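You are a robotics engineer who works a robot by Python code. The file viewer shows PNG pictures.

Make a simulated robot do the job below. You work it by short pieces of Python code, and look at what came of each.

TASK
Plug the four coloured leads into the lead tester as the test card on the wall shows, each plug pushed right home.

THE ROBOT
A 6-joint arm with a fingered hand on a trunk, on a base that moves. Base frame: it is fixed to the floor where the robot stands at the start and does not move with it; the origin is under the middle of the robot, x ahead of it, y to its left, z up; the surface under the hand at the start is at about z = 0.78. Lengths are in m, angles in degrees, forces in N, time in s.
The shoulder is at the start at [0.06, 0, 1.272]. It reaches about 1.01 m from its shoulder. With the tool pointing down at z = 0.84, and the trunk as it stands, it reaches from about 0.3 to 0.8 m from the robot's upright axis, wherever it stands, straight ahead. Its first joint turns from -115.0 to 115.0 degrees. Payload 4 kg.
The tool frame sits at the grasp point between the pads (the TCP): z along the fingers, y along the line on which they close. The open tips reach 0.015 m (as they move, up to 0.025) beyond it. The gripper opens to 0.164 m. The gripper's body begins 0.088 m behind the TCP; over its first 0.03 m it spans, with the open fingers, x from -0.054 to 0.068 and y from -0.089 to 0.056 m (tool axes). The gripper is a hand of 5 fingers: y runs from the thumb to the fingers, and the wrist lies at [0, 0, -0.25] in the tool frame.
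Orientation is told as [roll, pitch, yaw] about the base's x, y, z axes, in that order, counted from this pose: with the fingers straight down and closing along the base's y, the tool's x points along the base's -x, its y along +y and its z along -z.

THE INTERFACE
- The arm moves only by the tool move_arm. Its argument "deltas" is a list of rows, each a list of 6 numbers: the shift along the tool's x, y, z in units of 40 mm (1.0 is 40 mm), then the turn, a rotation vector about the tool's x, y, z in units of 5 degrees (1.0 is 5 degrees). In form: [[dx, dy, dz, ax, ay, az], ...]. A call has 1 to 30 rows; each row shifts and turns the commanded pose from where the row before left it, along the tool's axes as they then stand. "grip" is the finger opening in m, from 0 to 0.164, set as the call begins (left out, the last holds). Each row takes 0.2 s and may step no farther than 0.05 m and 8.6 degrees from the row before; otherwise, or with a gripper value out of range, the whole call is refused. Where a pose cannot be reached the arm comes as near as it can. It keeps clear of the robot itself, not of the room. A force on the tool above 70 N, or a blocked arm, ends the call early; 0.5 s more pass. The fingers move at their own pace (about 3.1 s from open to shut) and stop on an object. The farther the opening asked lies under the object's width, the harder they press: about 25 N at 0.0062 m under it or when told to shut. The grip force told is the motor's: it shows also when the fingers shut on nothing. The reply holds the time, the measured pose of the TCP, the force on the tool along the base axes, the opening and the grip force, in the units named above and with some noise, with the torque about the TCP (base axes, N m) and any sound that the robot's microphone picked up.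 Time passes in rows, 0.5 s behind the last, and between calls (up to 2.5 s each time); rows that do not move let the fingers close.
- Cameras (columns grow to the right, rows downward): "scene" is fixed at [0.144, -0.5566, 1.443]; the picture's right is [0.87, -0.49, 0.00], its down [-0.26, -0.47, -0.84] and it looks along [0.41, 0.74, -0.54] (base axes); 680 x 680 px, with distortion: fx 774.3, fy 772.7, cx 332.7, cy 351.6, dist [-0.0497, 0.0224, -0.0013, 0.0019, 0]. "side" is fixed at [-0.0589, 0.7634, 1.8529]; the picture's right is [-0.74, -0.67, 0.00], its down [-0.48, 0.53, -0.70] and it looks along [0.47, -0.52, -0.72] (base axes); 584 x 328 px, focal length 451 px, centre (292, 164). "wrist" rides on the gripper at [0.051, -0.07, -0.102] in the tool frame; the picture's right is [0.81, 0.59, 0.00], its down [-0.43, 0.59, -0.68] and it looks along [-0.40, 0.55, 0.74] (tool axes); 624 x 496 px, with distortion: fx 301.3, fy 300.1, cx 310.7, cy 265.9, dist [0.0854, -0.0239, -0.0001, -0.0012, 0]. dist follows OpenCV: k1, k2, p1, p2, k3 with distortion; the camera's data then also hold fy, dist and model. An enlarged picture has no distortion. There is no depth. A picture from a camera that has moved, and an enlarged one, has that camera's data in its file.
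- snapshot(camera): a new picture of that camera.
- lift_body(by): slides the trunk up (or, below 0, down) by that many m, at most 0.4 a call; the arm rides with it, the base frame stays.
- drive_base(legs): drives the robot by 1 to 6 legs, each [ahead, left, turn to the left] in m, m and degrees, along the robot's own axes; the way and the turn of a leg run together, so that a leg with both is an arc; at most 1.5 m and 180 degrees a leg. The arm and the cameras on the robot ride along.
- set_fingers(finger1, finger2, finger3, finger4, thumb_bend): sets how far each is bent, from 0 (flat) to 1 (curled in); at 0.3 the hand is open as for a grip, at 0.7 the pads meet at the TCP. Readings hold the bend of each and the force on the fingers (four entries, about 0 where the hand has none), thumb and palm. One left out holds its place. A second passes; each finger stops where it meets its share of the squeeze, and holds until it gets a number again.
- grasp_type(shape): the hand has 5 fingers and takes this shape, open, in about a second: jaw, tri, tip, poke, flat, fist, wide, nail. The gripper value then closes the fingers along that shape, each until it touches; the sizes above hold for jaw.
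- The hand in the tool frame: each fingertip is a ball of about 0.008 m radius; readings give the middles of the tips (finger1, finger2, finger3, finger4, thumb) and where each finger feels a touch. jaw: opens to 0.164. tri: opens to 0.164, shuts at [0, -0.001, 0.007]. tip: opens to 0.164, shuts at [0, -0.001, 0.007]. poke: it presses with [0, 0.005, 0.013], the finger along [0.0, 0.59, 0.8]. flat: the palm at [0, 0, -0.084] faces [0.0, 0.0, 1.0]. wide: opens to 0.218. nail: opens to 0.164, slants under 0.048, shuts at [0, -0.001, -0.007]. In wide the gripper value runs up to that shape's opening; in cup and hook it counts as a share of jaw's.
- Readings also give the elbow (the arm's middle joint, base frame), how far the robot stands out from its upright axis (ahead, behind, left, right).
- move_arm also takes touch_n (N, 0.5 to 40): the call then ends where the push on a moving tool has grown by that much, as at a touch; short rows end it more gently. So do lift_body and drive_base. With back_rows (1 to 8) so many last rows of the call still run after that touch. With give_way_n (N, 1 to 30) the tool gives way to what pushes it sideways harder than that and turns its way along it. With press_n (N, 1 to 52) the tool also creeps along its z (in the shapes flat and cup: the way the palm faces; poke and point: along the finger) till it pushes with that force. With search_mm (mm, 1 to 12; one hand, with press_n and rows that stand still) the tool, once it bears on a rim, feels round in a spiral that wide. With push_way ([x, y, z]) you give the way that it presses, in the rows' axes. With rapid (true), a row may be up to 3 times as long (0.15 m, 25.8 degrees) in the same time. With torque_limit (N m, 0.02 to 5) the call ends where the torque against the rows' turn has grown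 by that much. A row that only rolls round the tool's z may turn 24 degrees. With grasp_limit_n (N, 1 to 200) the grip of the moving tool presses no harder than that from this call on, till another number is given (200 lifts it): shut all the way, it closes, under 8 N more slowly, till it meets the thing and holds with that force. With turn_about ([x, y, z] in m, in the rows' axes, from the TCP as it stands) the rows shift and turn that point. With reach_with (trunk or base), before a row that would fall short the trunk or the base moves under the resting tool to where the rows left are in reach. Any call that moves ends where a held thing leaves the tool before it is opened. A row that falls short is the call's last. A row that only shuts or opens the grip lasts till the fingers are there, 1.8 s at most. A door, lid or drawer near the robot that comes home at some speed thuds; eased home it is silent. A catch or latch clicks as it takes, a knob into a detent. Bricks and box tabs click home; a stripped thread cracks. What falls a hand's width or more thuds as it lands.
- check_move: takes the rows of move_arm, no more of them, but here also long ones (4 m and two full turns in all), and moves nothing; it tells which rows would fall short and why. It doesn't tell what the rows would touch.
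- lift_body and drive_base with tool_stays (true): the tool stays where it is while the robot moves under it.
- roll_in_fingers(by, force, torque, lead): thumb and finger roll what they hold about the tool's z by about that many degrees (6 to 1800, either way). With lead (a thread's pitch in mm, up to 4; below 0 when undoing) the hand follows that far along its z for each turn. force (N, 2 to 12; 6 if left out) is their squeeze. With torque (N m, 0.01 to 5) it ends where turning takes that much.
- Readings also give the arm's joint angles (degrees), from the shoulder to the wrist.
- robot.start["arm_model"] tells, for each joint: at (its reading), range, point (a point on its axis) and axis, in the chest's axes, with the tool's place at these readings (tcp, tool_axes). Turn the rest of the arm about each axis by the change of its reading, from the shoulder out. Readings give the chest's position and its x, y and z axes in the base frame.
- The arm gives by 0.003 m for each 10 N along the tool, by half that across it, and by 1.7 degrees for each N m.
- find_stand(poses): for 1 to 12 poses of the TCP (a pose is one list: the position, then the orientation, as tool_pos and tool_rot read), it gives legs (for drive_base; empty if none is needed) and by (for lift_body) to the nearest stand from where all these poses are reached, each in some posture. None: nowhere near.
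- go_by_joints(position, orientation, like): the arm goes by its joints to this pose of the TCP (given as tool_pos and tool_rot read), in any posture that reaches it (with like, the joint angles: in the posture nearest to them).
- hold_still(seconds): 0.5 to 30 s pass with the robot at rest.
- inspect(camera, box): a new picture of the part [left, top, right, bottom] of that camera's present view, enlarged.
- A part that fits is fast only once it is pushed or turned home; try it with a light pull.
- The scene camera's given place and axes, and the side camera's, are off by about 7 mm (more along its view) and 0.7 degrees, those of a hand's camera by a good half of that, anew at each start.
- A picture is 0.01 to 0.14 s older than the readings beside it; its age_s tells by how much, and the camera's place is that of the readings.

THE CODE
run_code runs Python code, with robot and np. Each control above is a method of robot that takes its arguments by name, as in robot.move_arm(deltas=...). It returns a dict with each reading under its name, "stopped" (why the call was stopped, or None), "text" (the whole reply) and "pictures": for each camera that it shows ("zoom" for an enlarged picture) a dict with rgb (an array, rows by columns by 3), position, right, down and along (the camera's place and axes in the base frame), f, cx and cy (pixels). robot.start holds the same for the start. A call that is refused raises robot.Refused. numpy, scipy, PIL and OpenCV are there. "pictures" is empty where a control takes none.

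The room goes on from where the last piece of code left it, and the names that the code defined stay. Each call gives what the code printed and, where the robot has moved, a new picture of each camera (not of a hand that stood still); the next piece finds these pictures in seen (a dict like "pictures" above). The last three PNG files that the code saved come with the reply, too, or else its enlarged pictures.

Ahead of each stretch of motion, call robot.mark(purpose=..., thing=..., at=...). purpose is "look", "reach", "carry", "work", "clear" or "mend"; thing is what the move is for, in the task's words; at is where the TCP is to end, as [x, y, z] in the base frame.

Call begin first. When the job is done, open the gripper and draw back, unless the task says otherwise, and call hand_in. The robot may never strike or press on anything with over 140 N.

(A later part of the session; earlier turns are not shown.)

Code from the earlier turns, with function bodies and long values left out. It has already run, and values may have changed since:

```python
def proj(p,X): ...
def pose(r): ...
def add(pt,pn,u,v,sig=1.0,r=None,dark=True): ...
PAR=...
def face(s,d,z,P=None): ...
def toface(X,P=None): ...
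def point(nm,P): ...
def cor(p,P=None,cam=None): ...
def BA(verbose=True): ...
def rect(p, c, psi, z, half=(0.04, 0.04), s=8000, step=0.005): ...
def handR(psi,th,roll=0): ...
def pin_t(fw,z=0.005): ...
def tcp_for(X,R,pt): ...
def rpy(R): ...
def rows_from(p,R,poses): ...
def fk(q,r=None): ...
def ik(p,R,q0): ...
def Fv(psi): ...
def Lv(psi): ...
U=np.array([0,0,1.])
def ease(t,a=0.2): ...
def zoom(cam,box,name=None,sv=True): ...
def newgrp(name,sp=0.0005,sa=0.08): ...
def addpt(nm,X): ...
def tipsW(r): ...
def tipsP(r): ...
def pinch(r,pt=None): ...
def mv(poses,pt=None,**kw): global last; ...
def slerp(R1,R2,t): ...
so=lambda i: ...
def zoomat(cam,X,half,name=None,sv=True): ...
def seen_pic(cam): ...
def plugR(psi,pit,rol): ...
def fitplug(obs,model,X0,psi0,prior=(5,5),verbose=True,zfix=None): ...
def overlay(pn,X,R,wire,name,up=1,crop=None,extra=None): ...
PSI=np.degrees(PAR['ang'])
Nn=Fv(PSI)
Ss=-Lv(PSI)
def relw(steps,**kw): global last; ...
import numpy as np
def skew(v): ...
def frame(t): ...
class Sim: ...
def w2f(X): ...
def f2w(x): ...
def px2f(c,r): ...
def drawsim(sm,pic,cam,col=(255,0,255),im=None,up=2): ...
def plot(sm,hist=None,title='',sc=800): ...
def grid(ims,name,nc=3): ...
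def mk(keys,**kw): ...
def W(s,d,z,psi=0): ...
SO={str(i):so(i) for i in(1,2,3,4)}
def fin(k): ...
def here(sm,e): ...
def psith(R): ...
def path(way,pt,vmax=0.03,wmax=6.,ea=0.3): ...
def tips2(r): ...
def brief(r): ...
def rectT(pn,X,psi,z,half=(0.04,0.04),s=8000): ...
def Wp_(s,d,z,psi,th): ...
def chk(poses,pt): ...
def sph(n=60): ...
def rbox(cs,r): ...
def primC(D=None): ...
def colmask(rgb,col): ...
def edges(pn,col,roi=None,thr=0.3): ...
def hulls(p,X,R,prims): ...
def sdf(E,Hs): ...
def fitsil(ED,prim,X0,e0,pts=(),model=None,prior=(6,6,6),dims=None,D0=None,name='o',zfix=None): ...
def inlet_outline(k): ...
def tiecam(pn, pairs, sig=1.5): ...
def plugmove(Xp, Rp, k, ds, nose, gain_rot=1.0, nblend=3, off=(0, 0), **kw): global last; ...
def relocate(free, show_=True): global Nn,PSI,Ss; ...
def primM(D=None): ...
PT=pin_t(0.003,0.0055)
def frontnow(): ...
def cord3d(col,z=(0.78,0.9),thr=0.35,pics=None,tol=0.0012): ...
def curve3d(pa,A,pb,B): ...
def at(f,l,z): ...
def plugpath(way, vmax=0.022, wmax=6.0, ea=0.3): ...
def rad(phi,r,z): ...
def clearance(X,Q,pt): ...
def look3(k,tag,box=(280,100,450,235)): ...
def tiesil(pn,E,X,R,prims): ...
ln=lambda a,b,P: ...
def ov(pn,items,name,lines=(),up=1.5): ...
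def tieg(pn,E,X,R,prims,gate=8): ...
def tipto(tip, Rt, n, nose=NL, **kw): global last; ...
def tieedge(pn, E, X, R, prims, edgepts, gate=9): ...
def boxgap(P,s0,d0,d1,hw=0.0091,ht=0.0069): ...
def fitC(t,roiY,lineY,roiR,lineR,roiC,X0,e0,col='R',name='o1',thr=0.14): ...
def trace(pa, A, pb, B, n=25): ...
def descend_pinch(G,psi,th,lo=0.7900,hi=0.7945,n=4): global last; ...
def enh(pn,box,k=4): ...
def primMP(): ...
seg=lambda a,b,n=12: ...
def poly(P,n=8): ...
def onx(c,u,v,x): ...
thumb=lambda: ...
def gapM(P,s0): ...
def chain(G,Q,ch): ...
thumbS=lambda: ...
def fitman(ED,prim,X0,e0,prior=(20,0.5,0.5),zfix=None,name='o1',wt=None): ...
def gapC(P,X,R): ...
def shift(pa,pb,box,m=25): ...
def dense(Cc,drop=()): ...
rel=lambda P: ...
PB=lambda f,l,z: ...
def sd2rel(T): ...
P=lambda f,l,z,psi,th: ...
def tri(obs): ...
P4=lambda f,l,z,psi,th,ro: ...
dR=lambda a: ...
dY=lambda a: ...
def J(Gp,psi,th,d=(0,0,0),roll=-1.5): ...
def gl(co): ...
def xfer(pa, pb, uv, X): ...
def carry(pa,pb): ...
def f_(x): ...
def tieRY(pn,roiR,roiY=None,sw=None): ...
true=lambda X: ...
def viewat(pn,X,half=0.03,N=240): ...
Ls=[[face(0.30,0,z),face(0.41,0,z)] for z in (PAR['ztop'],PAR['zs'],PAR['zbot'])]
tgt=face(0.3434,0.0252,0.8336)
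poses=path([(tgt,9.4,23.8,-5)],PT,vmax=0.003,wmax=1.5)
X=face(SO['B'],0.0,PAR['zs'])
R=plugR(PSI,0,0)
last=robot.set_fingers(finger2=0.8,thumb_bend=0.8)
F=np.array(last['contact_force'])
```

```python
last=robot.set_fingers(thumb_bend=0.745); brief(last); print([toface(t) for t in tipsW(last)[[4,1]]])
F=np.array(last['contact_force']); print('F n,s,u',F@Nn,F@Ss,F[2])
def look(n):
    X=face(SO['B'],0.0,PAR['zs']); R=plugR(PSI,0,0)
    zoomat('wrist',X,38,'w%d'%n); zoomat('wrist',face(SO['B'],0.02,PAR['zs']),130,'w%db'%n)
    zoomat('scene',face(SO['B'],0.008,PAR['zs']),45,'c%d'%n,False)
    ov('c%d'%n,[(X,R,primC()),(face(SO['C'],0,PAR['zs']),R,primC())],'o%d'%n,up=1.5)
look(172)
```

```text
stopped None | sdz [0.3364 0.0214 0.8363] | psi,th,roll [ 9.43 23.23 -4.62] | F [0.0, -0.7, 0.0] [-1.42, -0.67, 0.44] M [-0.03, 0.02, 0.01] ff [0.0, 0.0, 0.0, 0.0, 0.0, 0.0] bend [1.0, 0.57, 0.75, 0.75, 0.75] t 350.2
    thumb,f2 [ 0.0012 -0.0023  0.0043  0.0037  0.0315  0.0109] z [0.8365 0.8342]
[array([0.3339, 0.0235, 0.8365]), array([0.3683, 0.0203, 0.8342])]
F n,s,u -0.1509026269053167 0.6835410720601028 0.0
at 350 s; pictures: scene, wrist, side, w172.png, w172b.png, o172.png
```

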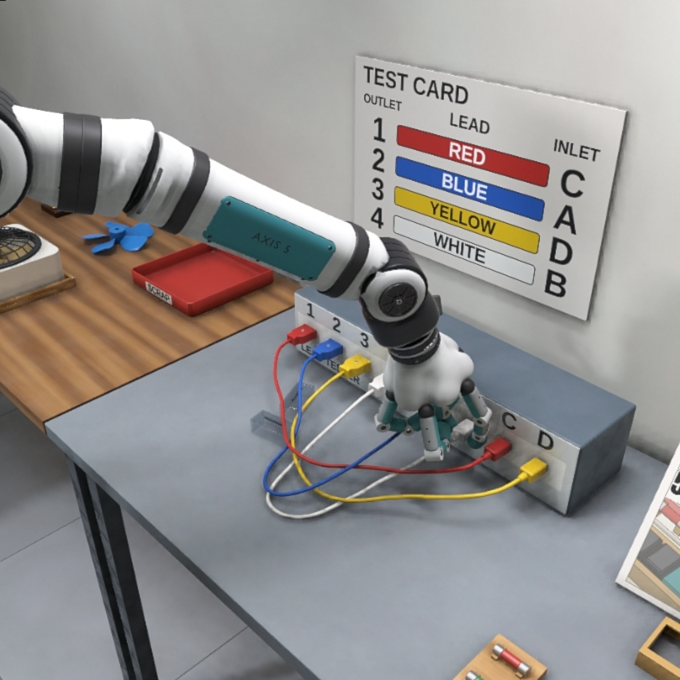

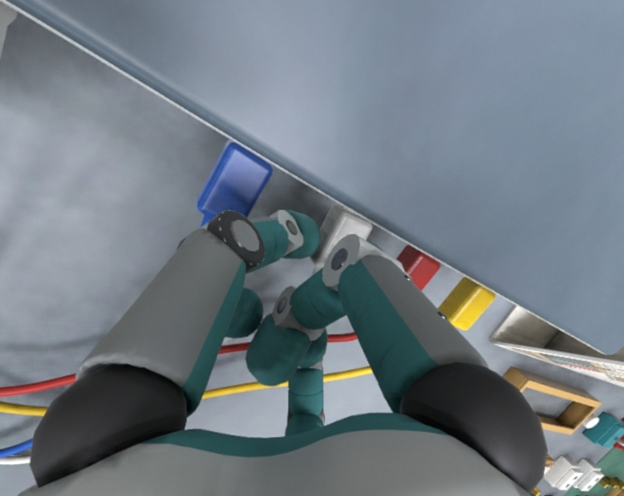

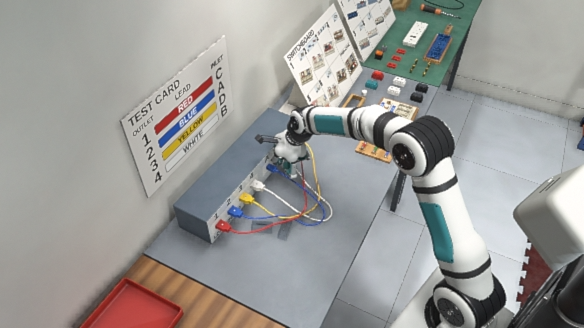

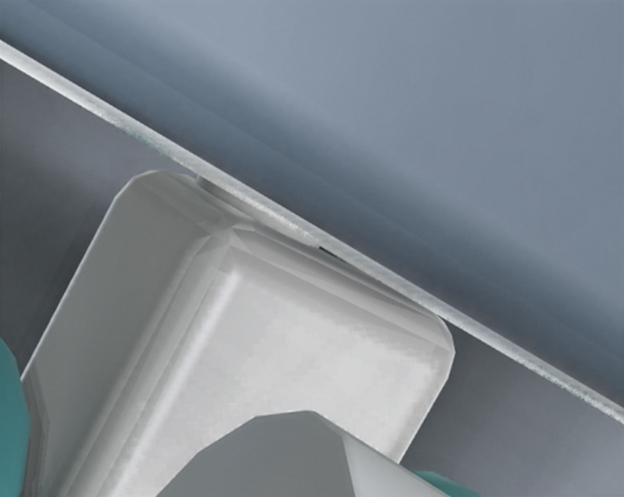

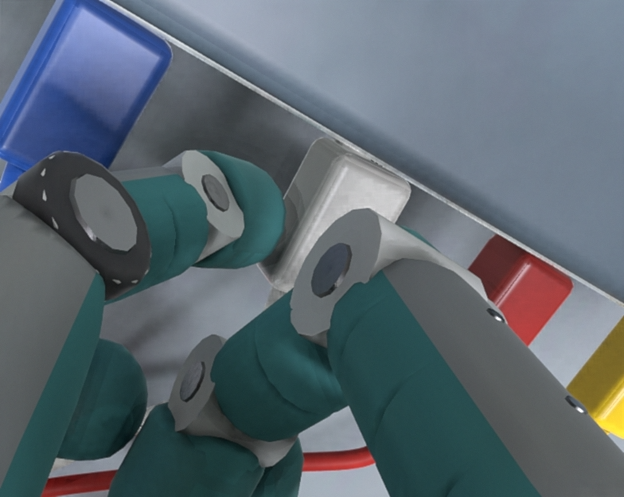

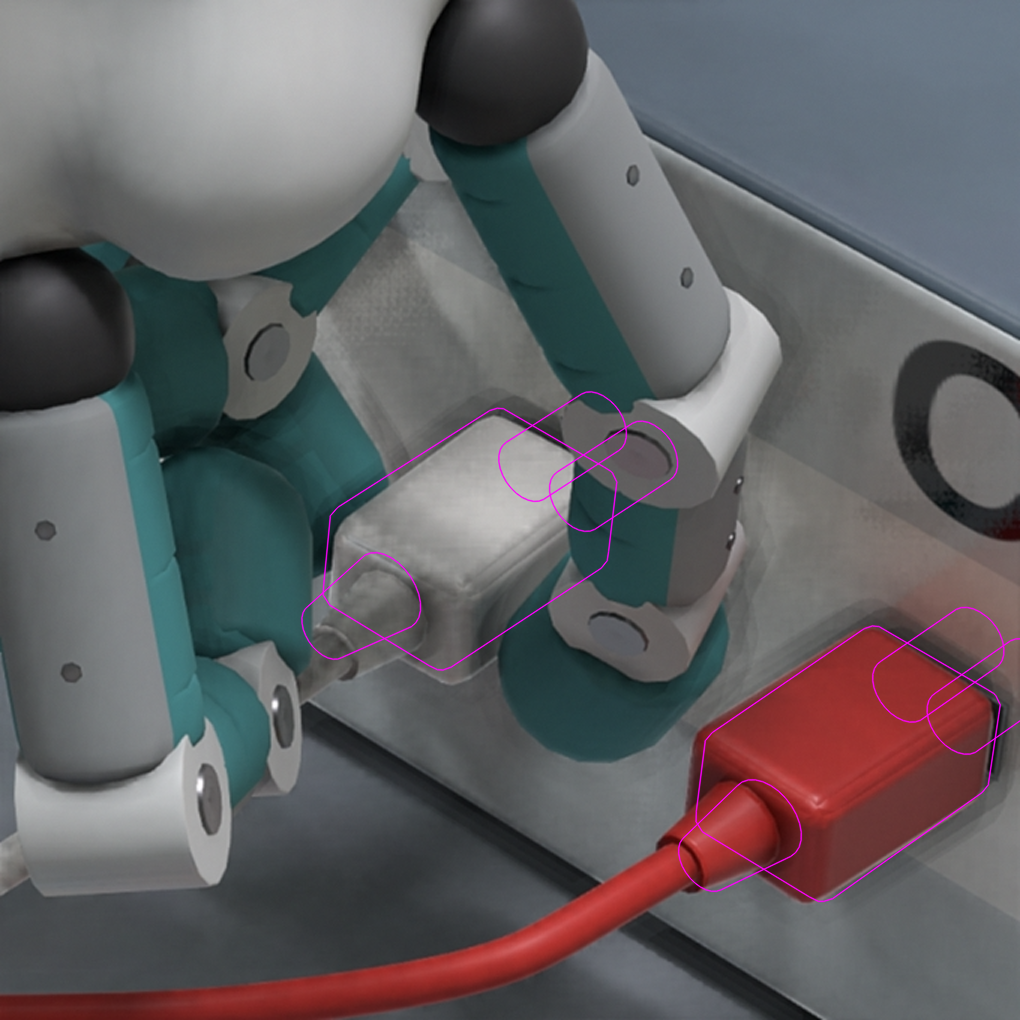

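```python
robot.mark(purpose='work',thing="light pull on white lead's connector",at=[float(v) for v in pose(last)[0]-0.003*Nn])
last=robot.set_fingers(finger2=0.65); brief(last); print([toface(t) for t in tipsW(last)[[4,1]]])
F=np.array(last['contact_force']); print('F n,s,u',F@Nn,F@Ss,F[2])
clearance(pinch(last),pose(last)[1],PT)
look(173)
```

```text
stopped None | sdz [0.3381 0.0212 0.8347] | psi,th,roll [ 9.13 23.23 -4.62] | F [-1.6, -2.8, 0.3] [-0.41, -2.0, -0.21] M [0.05, 0.02, -0.11] ff [0.0, 8.9, 0.0, 0.1, 5.9, 0.0] bend [1.0, 0.6, 0.75, 0.75, 0.73] t 351.1
    ['touch: [-, [0.0124, 0.0175, 0.0095], -, -, [0.0021, 0.0009, 0.0054]]']
    thumb,f2 [ 0.0014 -0.0034  0.0035  0.0066  0.0262  0.0099] z [0.8357 0.8342]
[array([0.3345, 0.0232, 0.8357]), array([0.3647, 0.0177, 0.8342])]
F n,s,u -2.165990100901502 2.389243998171116 0.3
   f1pip      s 0.334 d 0.012 z 0.109  gap to tester 0.000
   f1base     s 0.330 d 0.021 z 0.159  gap to tester 0.043
   thpip      s 0.291 d 0.029 z 0.101  gap to tester 0.017
   thpip_open s 0.280 d 0.025 z 0.102  gap to tester 0.013
   thbase     s 0.286 d 0.047 z 0.143  gap to tester 0.046
   f2pip      s 0.386 d 0.032 z 0.111  gap to tester 0.020
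   cam        s 0.275 d -0.002 z 0.180  gap to tester 0.056
   f3dip      s 0.360 d 0.071 z 0.068  gap to tester 0.061
   f3pip      s 0.373 d 0.100 z 0.083  gap to tester 0.088
   f4dip      s 0.308 d 0.068 z 0.064  gap to tester 0.058
   f4pip      s 0.291 d 0.095 z 0.076  gap to tester 0.083
   thpip_wide s 0.271 d 0.023 z 0.105  gap to tester 0.011
at 351 s; pictures: scene, wrist, side, w173.png, w173b.png, o173.png
```

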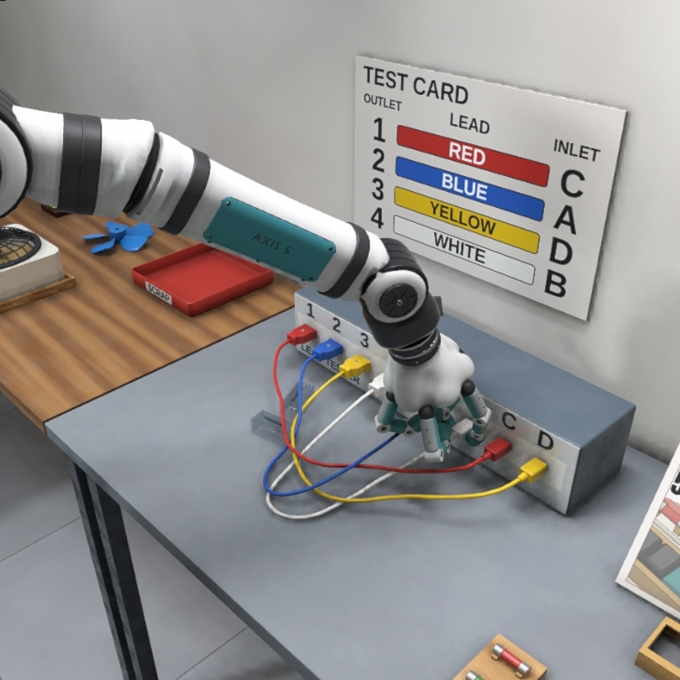

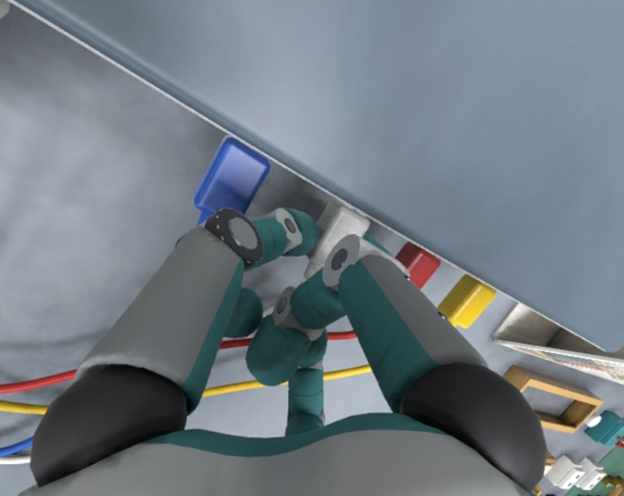

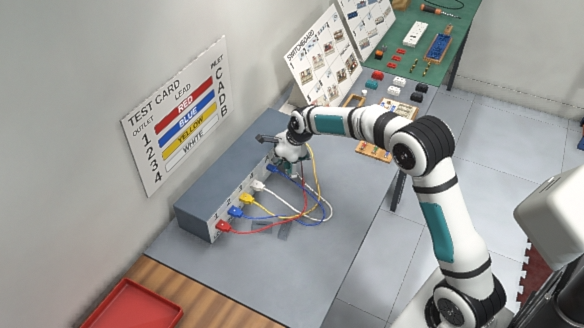

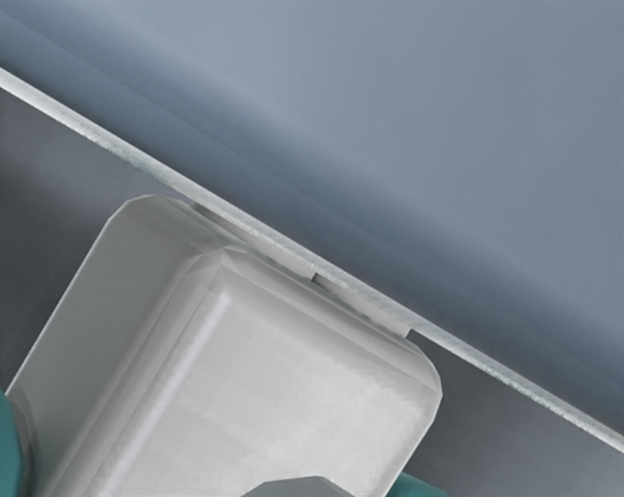

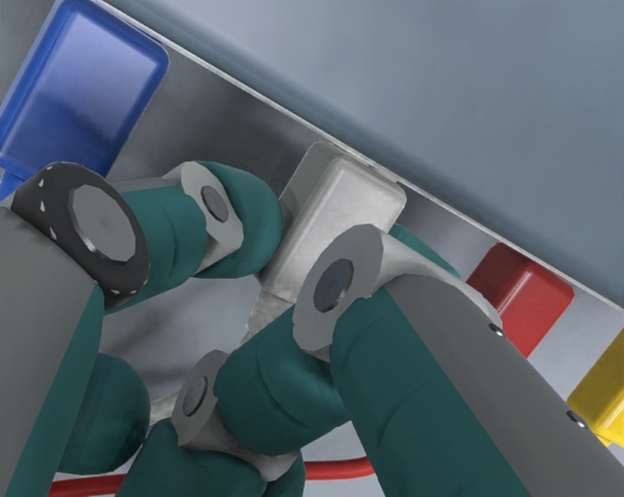

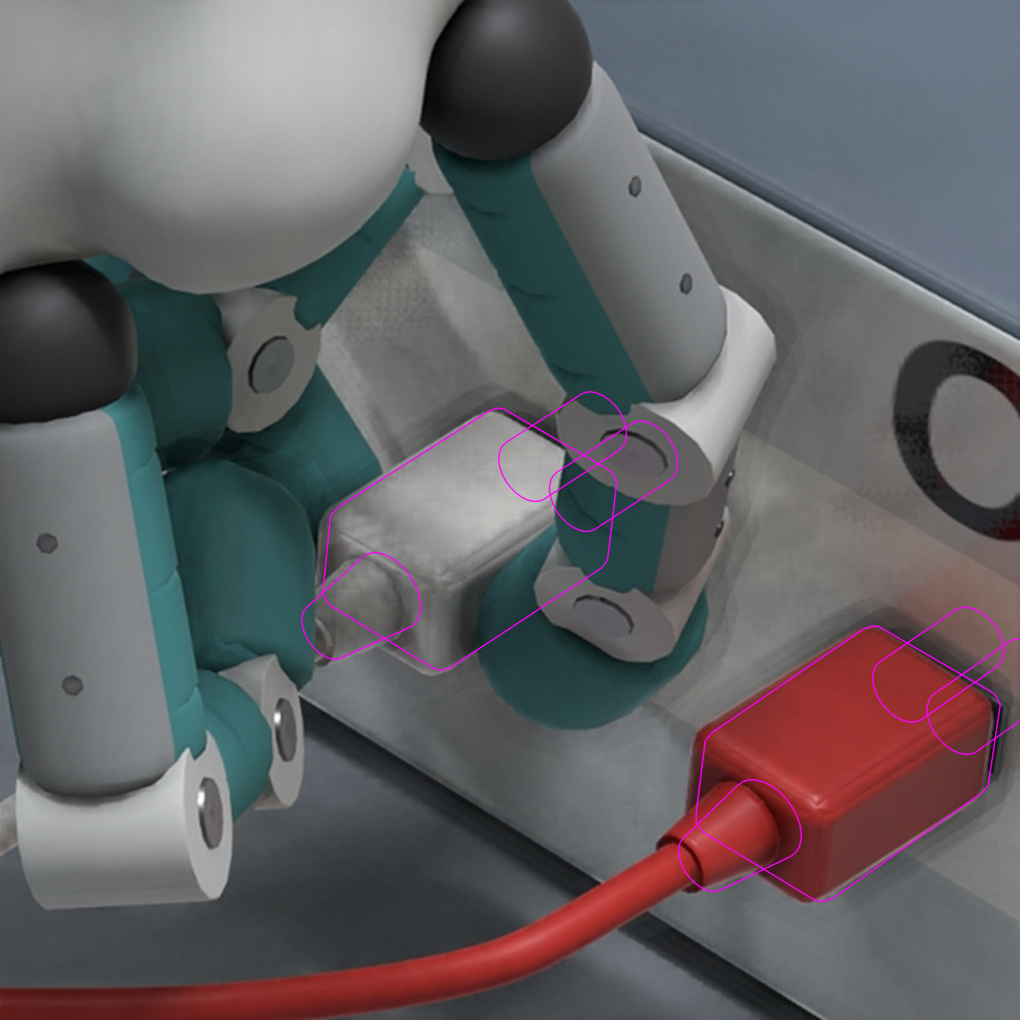

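```python
r=relw([-0.0015*Nn+0.0002*Ss]*3+[0*Nn]*3); print([toface(t) for t in tipsW(last)[[4,1]]])
F=np.array(last['mean force']); print('F n,s,u',F@Nn,F@Ss,F[2])
look(174); print(shift('c173','c174',(235,285,345,385)))
```

```text
stopped None | sdz [0.3374 0.0248 0.837 ] | psi,th,roll [ 9.35 23.45 -4.6 ] | F [2.1, -2.6, 0.8] [1.94, -2.94, -0.13] M [0.02, 0.05, -0.1] ff [0.1, 8.7, 0.1, 0.1, 5.2, 0.0] bend [1.0, 0.59, 0.75, 0.75, 0.73] t 352.4
    ['touch: [-, [0.0136, 0.0171, 0.0102], -, -, [0.0016, 0.0012, 0.0045]]']
    thumb,f2 [ 0.0014 -0.0034  0.0035  0.0091  0.0261  0.0105] z [0.8379 0.8369]
[array([0.3338, 0.0269, 0.8379]), array([0.3639, 0.0187, 0.8369])]
F n,s,u 1.260594223849955 3.2890883543614526 -0.13
(array([-6.1487,  0.9254]), np.float32(0.88982964))
at 352 s; pictures: scene, wrist, side, w174.png, w174b.png, o174.png
```

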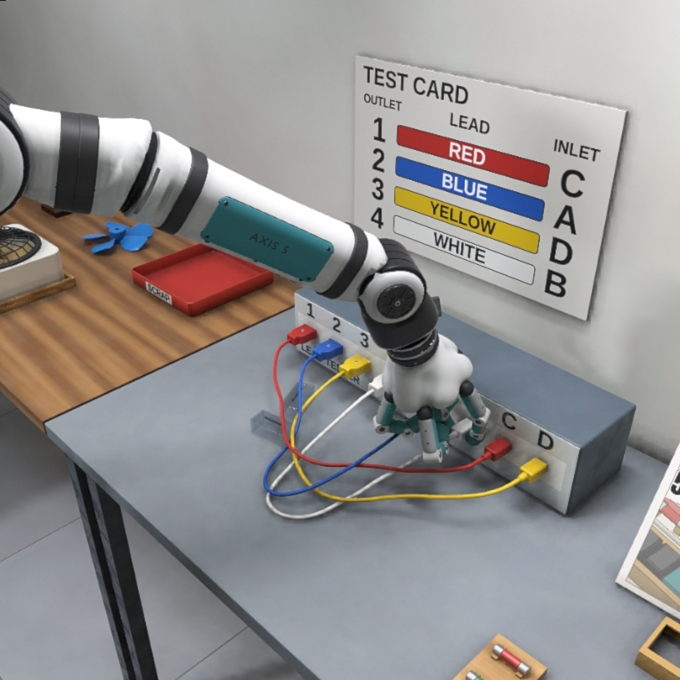

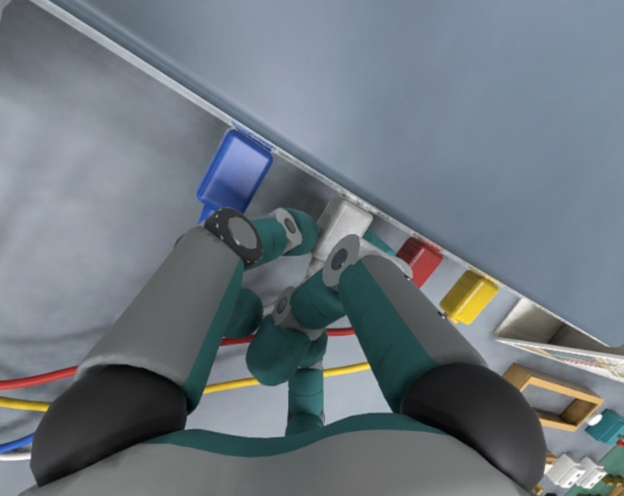

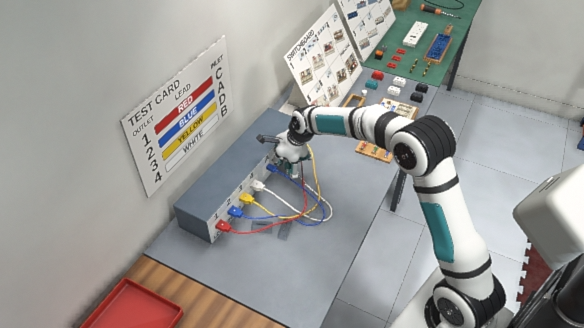

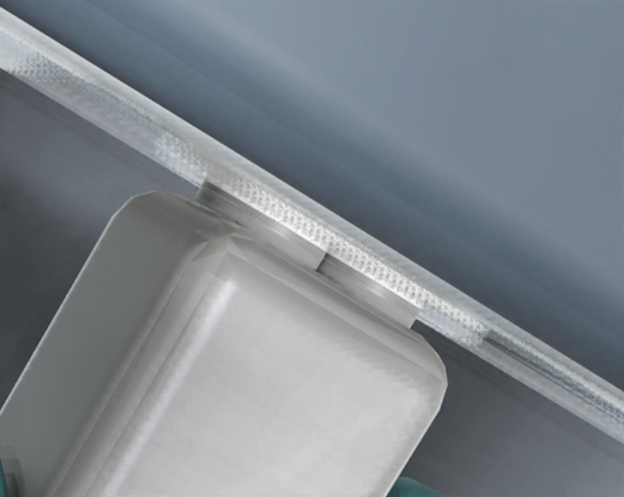

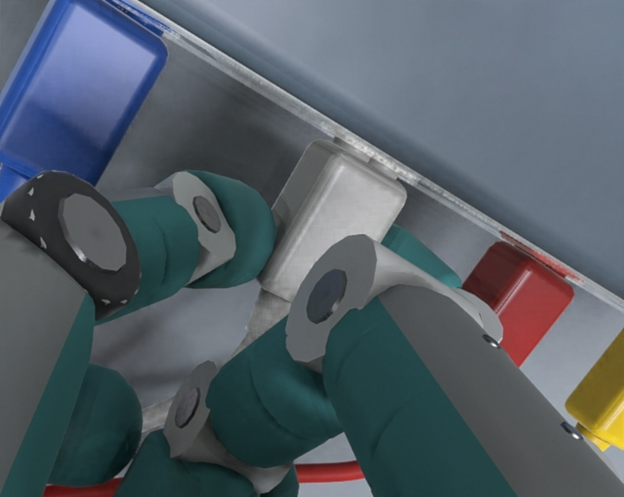

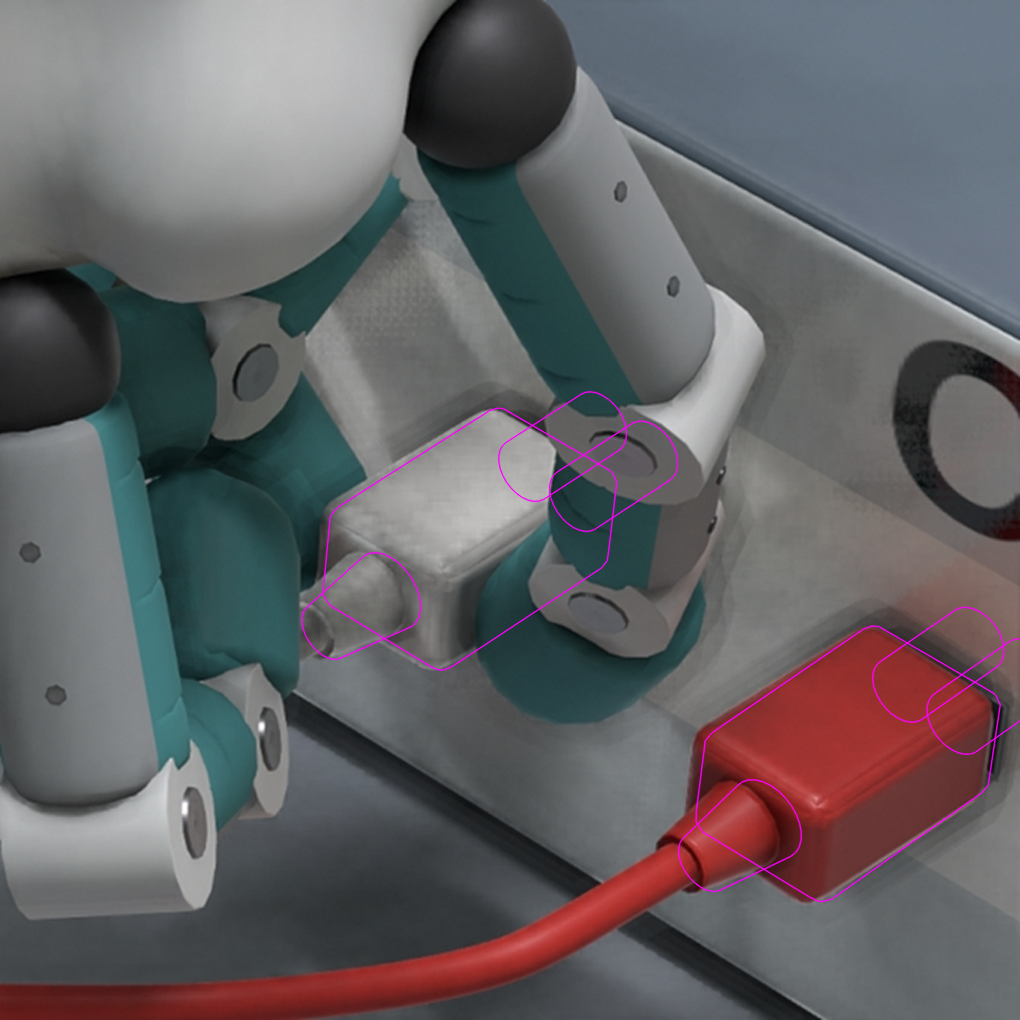

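```python
r=relw([-0.0014*Nn+0.0002*Ss]*3+[0*Nn]*3); print([toface(t) for t in tipsW(last)[[4,1]]])
F=np.array(last['mean force']); print('F n,s,u',F@Nn,F@Ss,F[2])
look(175); print(shift('c174','c175',(235,285,335,385)))
```

```text
stopped None | sdz [0.339  0.0303 0.8344] | psi,th,roll [ 9.45 23.45 -4.6 ] | F [4.3, -1.8, -0.4] [4.79, -1.67, -0.12] M [0.06, 0.05, -0.05] ff [0.0, 8.5, 0.1, 0.0, 5.8, 0.0] bend [1.0, 0.59, 0.75, 0.75, 0.72] t 353.7
    ['touch: [-, [0.0168, 0.0145, 0.0103], -, -, [0.0016, 0.0009, 0.0049]]']
    thumb,f2 [ 0.0018 -0.0048  0.0043  0.0121  0.0249  0.0111] z [0.8346 0.8348]
[array([0.3341, 0.0317, 0.8346]), array([0.3645, 0.021 , 0.8348])]
F n,s,u 4.317363354622877 2.6633388188811984 -0.12
(array([-0.0542,  0.9649]), np.float32(0.89243346))
at 354 s; pictures: scene, wrist, side, w175.png, w175b.png, o175.png
```

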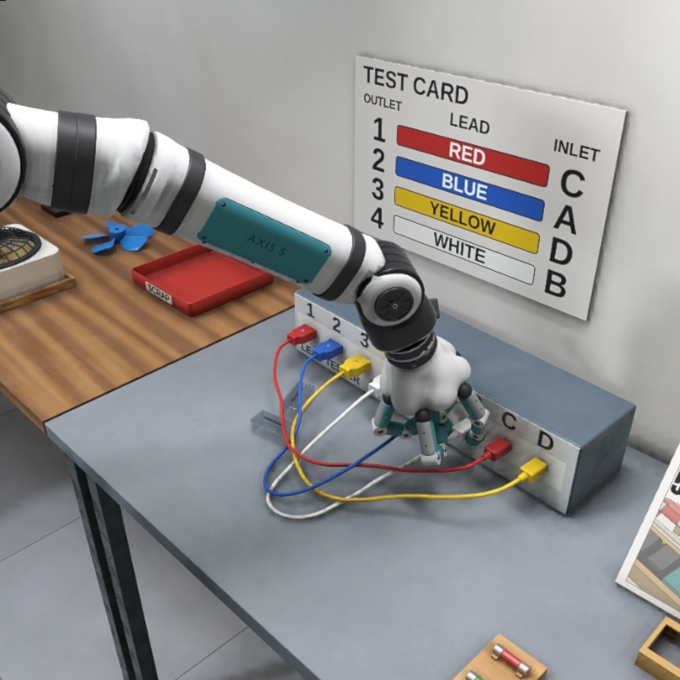

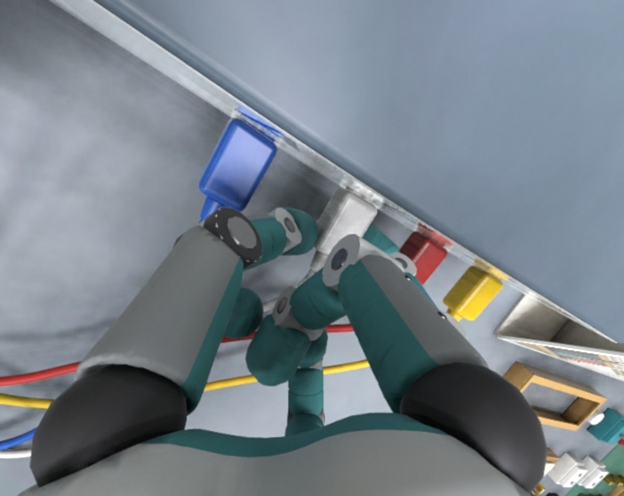

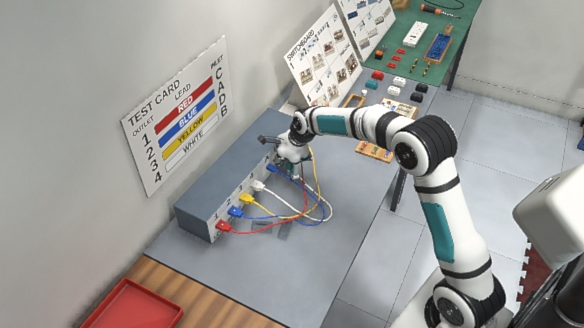

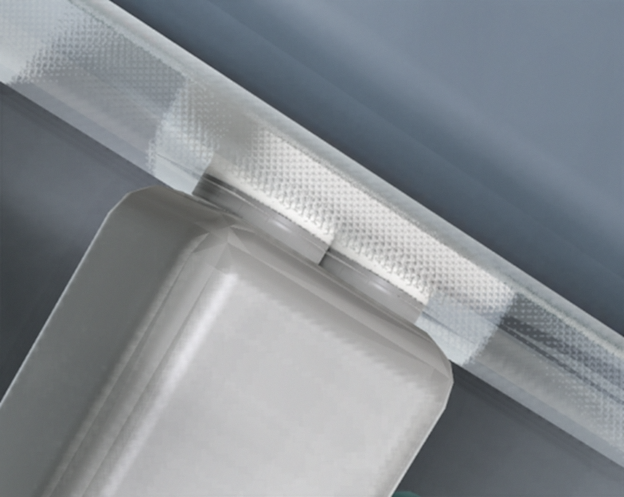

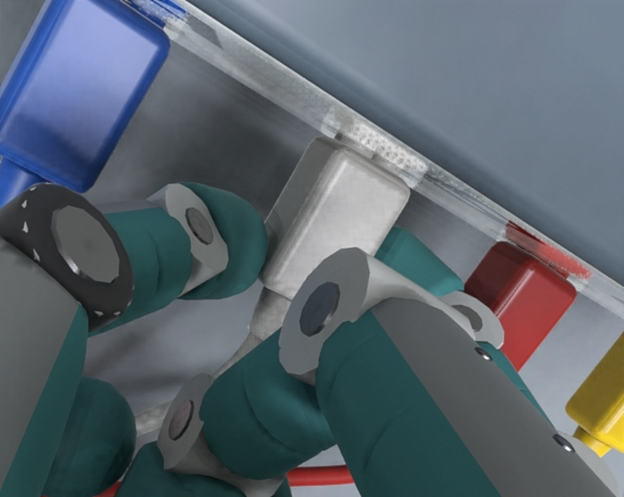

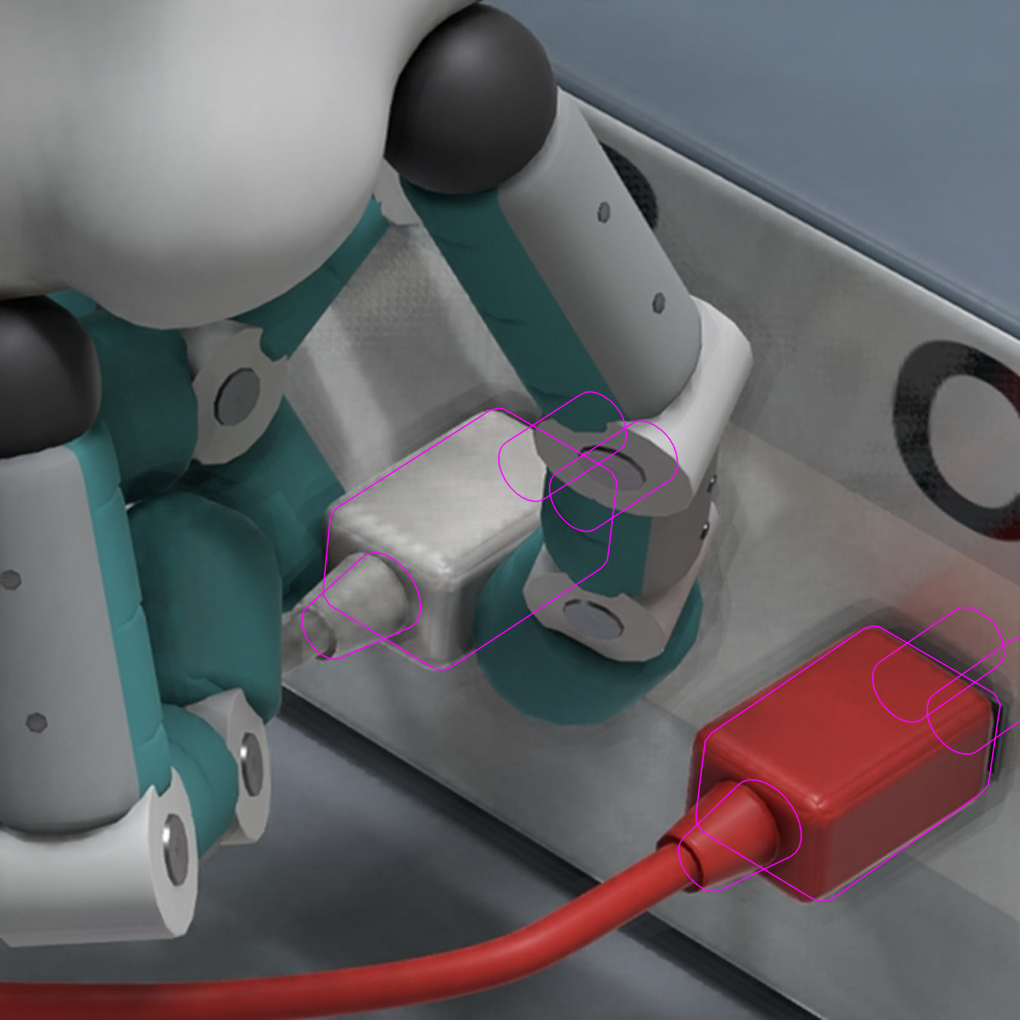

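```python
tgt=face(0.3460,0.0410,0.8360)
robot.mark(purpose='reach',thing="rear corners of white lead's connector",at=[float(v) for v in tcp_for(tgt,handR(9.4,22,-4),PT)])
last=robot.set_fingers(finger2=0.585,thumb_bend=0.68); brief(last); print([toface(t) for t in tipsW(last)[[4,1]]])
if max(last['finger forces'])<2:
    poses=path([(face(0.3415,0.0365,0.8355),9.4,22.7,-4.3),(tgt,9.4,22,-4)],PT,vmax=0.005,wmax=1.5); print(len(poses))
    if chk(poses,PT):
        r=mv(poses,PT,touch_n=3); brief(r); print([toface(t) for t in tipsW(last)[[4,1]]])
look(176)
```

```text
stopped None | sdz [0.3364 0.0309 0.836 ] | psi,th,roll [ 9.56 23.35 -4.57] | F [-0.2, -0.8, 0.2] [1.03, -1.1, 0.75] M [0.03, -0.01, -0.01] ff [0.1, 0.2, 0.0, 0.1, 0.1, 0.0] bend [1.0, 0.58, 0.75, 0.75, 0.71] t 355.0
    thumb,f2 [ 0.0026 -0.0077  0.0066  0.012   0.0278  0.0102] z [0.8342 0.8374]
[array([0.3288, 0.0304, 0.8342]), array([0.3646, 0.0221, 0.8374])]
5
every row is in reach | joints min [12. 29. -0. 93.  8. 35. 79.] max [13. 29.  0. 93.  8. 37. 80.]
stopped None | pinch [0.6361 0.0269 0.8352] want [0.6355 0.0292 0.836 ] | psi,th,roll [ 9.19 22.32 -3.85] | F [-0.1, 0.7, -0.1] None ff [0.0, 0.0, 0.0, 0.0, 0.5, 0.1] t 356.5
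    ['touch: [-, -, -, -, [0.0024, -0.0012, 0.0043]]', "joints allow a turn about the tool's z of: [90.0, -250.0]"]
stopped None | sdz [0.3484 0.0409 0.8352] | psi,th,roll [ 9.19 22.32 -3.85] | F [-0.1, 0.7, -0.1] None M [-0.02, 0.0, 0.01] ff [0.0, 0.0, 0.0, 0.0, 0.5, 0.1] bend [1.0, 0.58, 0.75, 0.75, 0.68] t 356.5
    ['touch: [-, -, -, -, [0.0024, -0.0012, 0.0043]]']
    thumb,f2 [ 0.0026 -0.0068  0.0023  0.0097  0.0305  0.0066] z [0.8375 0.8387]
[array([0.3413, 0.042 , 0.8375]), array([0.379 , 0.036 , 0.8387])]
at 356 s; pictures: scene, wrist, side, w176.png, w176b.png, o176.png
```

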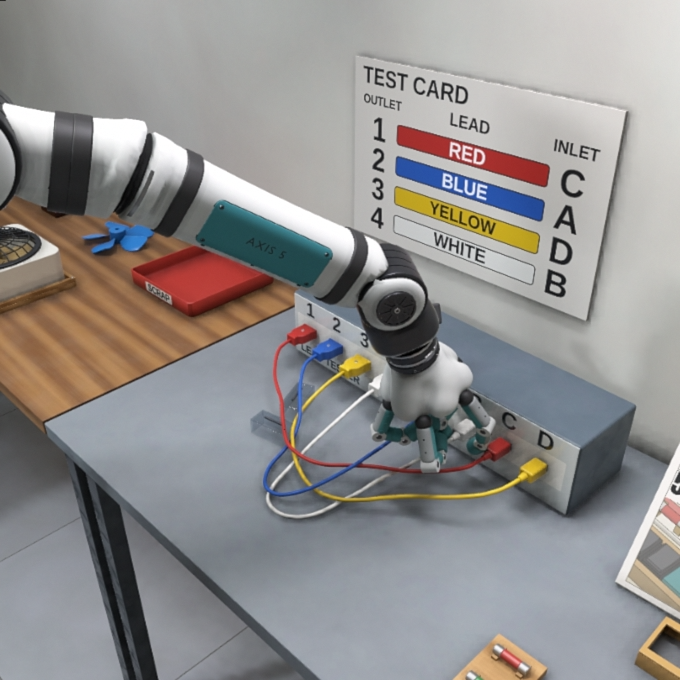

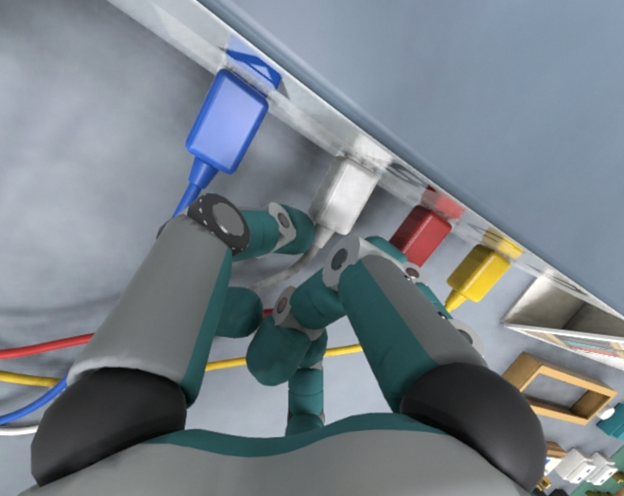

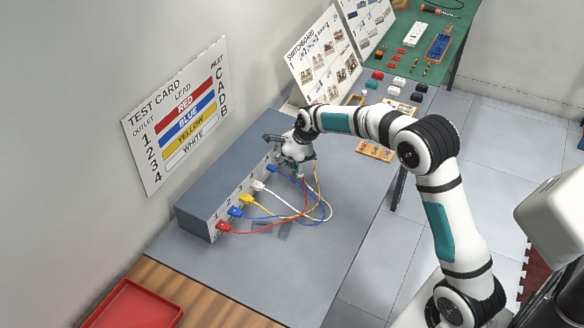

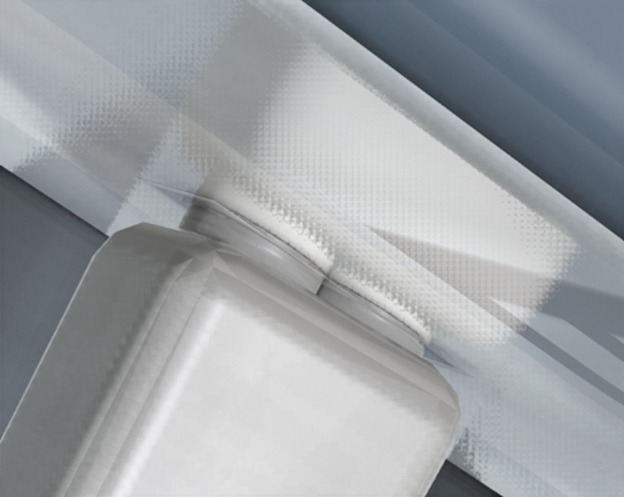

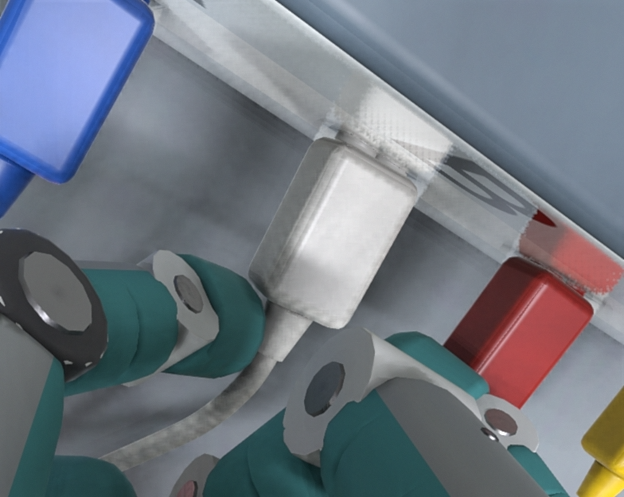

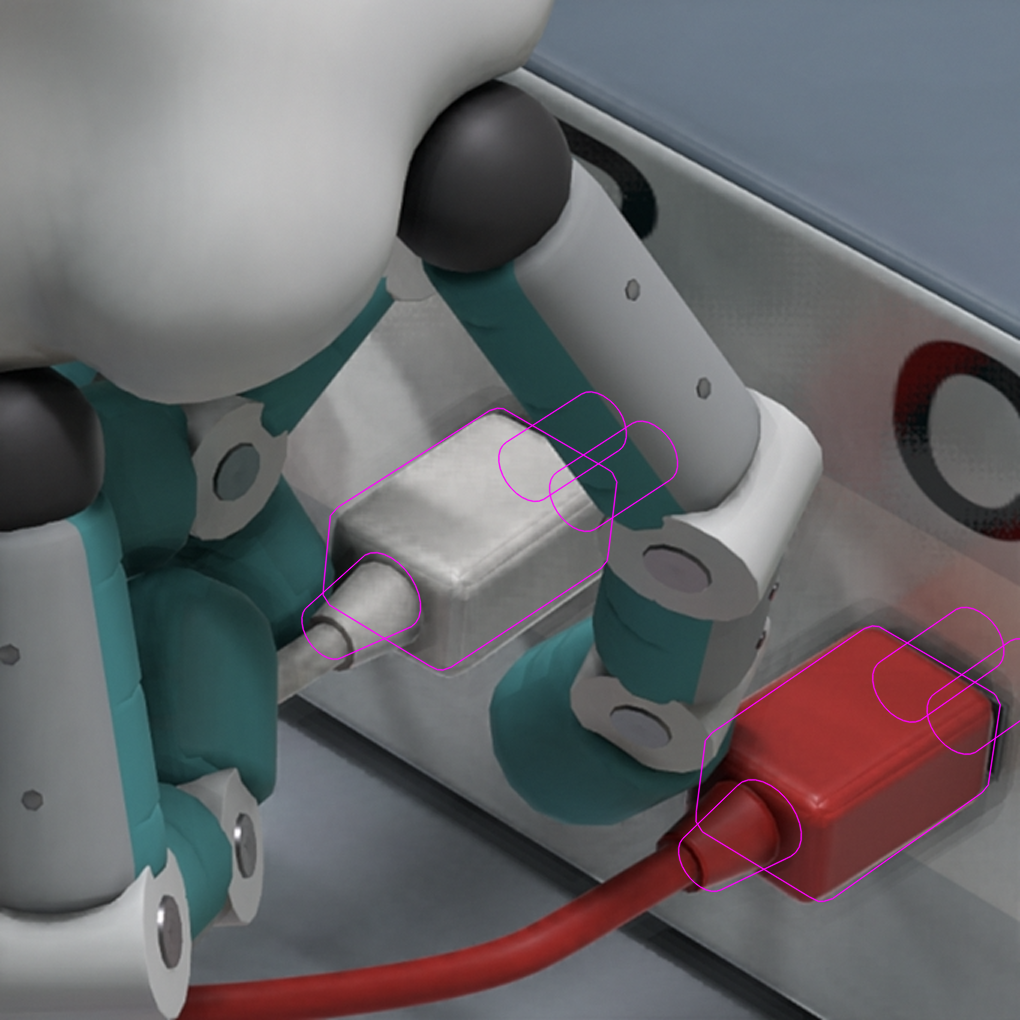

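```python
last=robot.set_fingers(finger2=0.68); brief(last); T=[toface(t) for t in tipsW(last)[[4,1]]]; print(T)
if T[1][0]-T[0][0]<0.028 and max(last['finger forces'])<4:
    robot.mark(purpose='work',thing="press white lead's connector right home in inlet B",at=[float(v) for v in pose(last)[0]+0.011*Nn-0.0025*Ss])
    r=relw([0.0015*Nn-0.0014*Ss+0.0004*U]*2+[0.0025*Nn]*4+[0.0015*Nn]*2+[0*Nn]*2); print([toface(t) for t in tipsW(last)[[4,1]]])
    F=np.array(last['mean force'] or last['contact_force']); print('F n,s,u',F@Nn,F@Ss,F[2])
look(177)
```

```text
stopped None | sdz [0.3487 0.0409 0.8352] | psi,th,roll [ 9.19 22.32 -3.85] | F [0.3, -0.3, 0.5] [0.07, 0.42, -0.15] M [-0.01, 0.0, -0.01] ff [0.0, 0.1, 0.0, 0.1, 0.0, 0.0] bend [1.0, 0.66, 0.75, 0.75, 0.7] t 357.5
    thumb,f2 [ 0.0027 -0.0091  0.0046  0.0055  0.0141  0.0086] z [0.8353 0.8342]
[array([0.3395, 0.041 , 0.8353]), array([0.363 , 0.0382, 0.8342])]
stopped None | sdz [0.3465 0.035  0.8377] | psi,th,roll [ 9.36 21.18 -3.78] | F [-28.0, -8.3, 1.3] [-26.37, -7.38, 1.01] M [-0.01, 0.14, 0.09] ff [0.0, 9.8, 0.0, 0.1, 25.8, 0.0] bend [1.0, 0.68, 0.75, 0.75, 0.69] t 359.7
    ['touch: [-, [0.0072, 0.0066, 0.0088], -, -, [0.0047, -0.0099, 0.0087]]']
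    thumb,f2 [ 0.0028 -0.007   0.003   0.0017  0.0118  0.0077] z [0.8395 0.8359]
[array([0.3393, 0.0357, 0.8395]), array([0.3584, 0.036 , 0.8359])]
F n,s,u -27.340913509694502 1.521758343300511 1.01
at 360 s; pictures: scene, wrist, side, w177.png, w177b.png, o177.png
```

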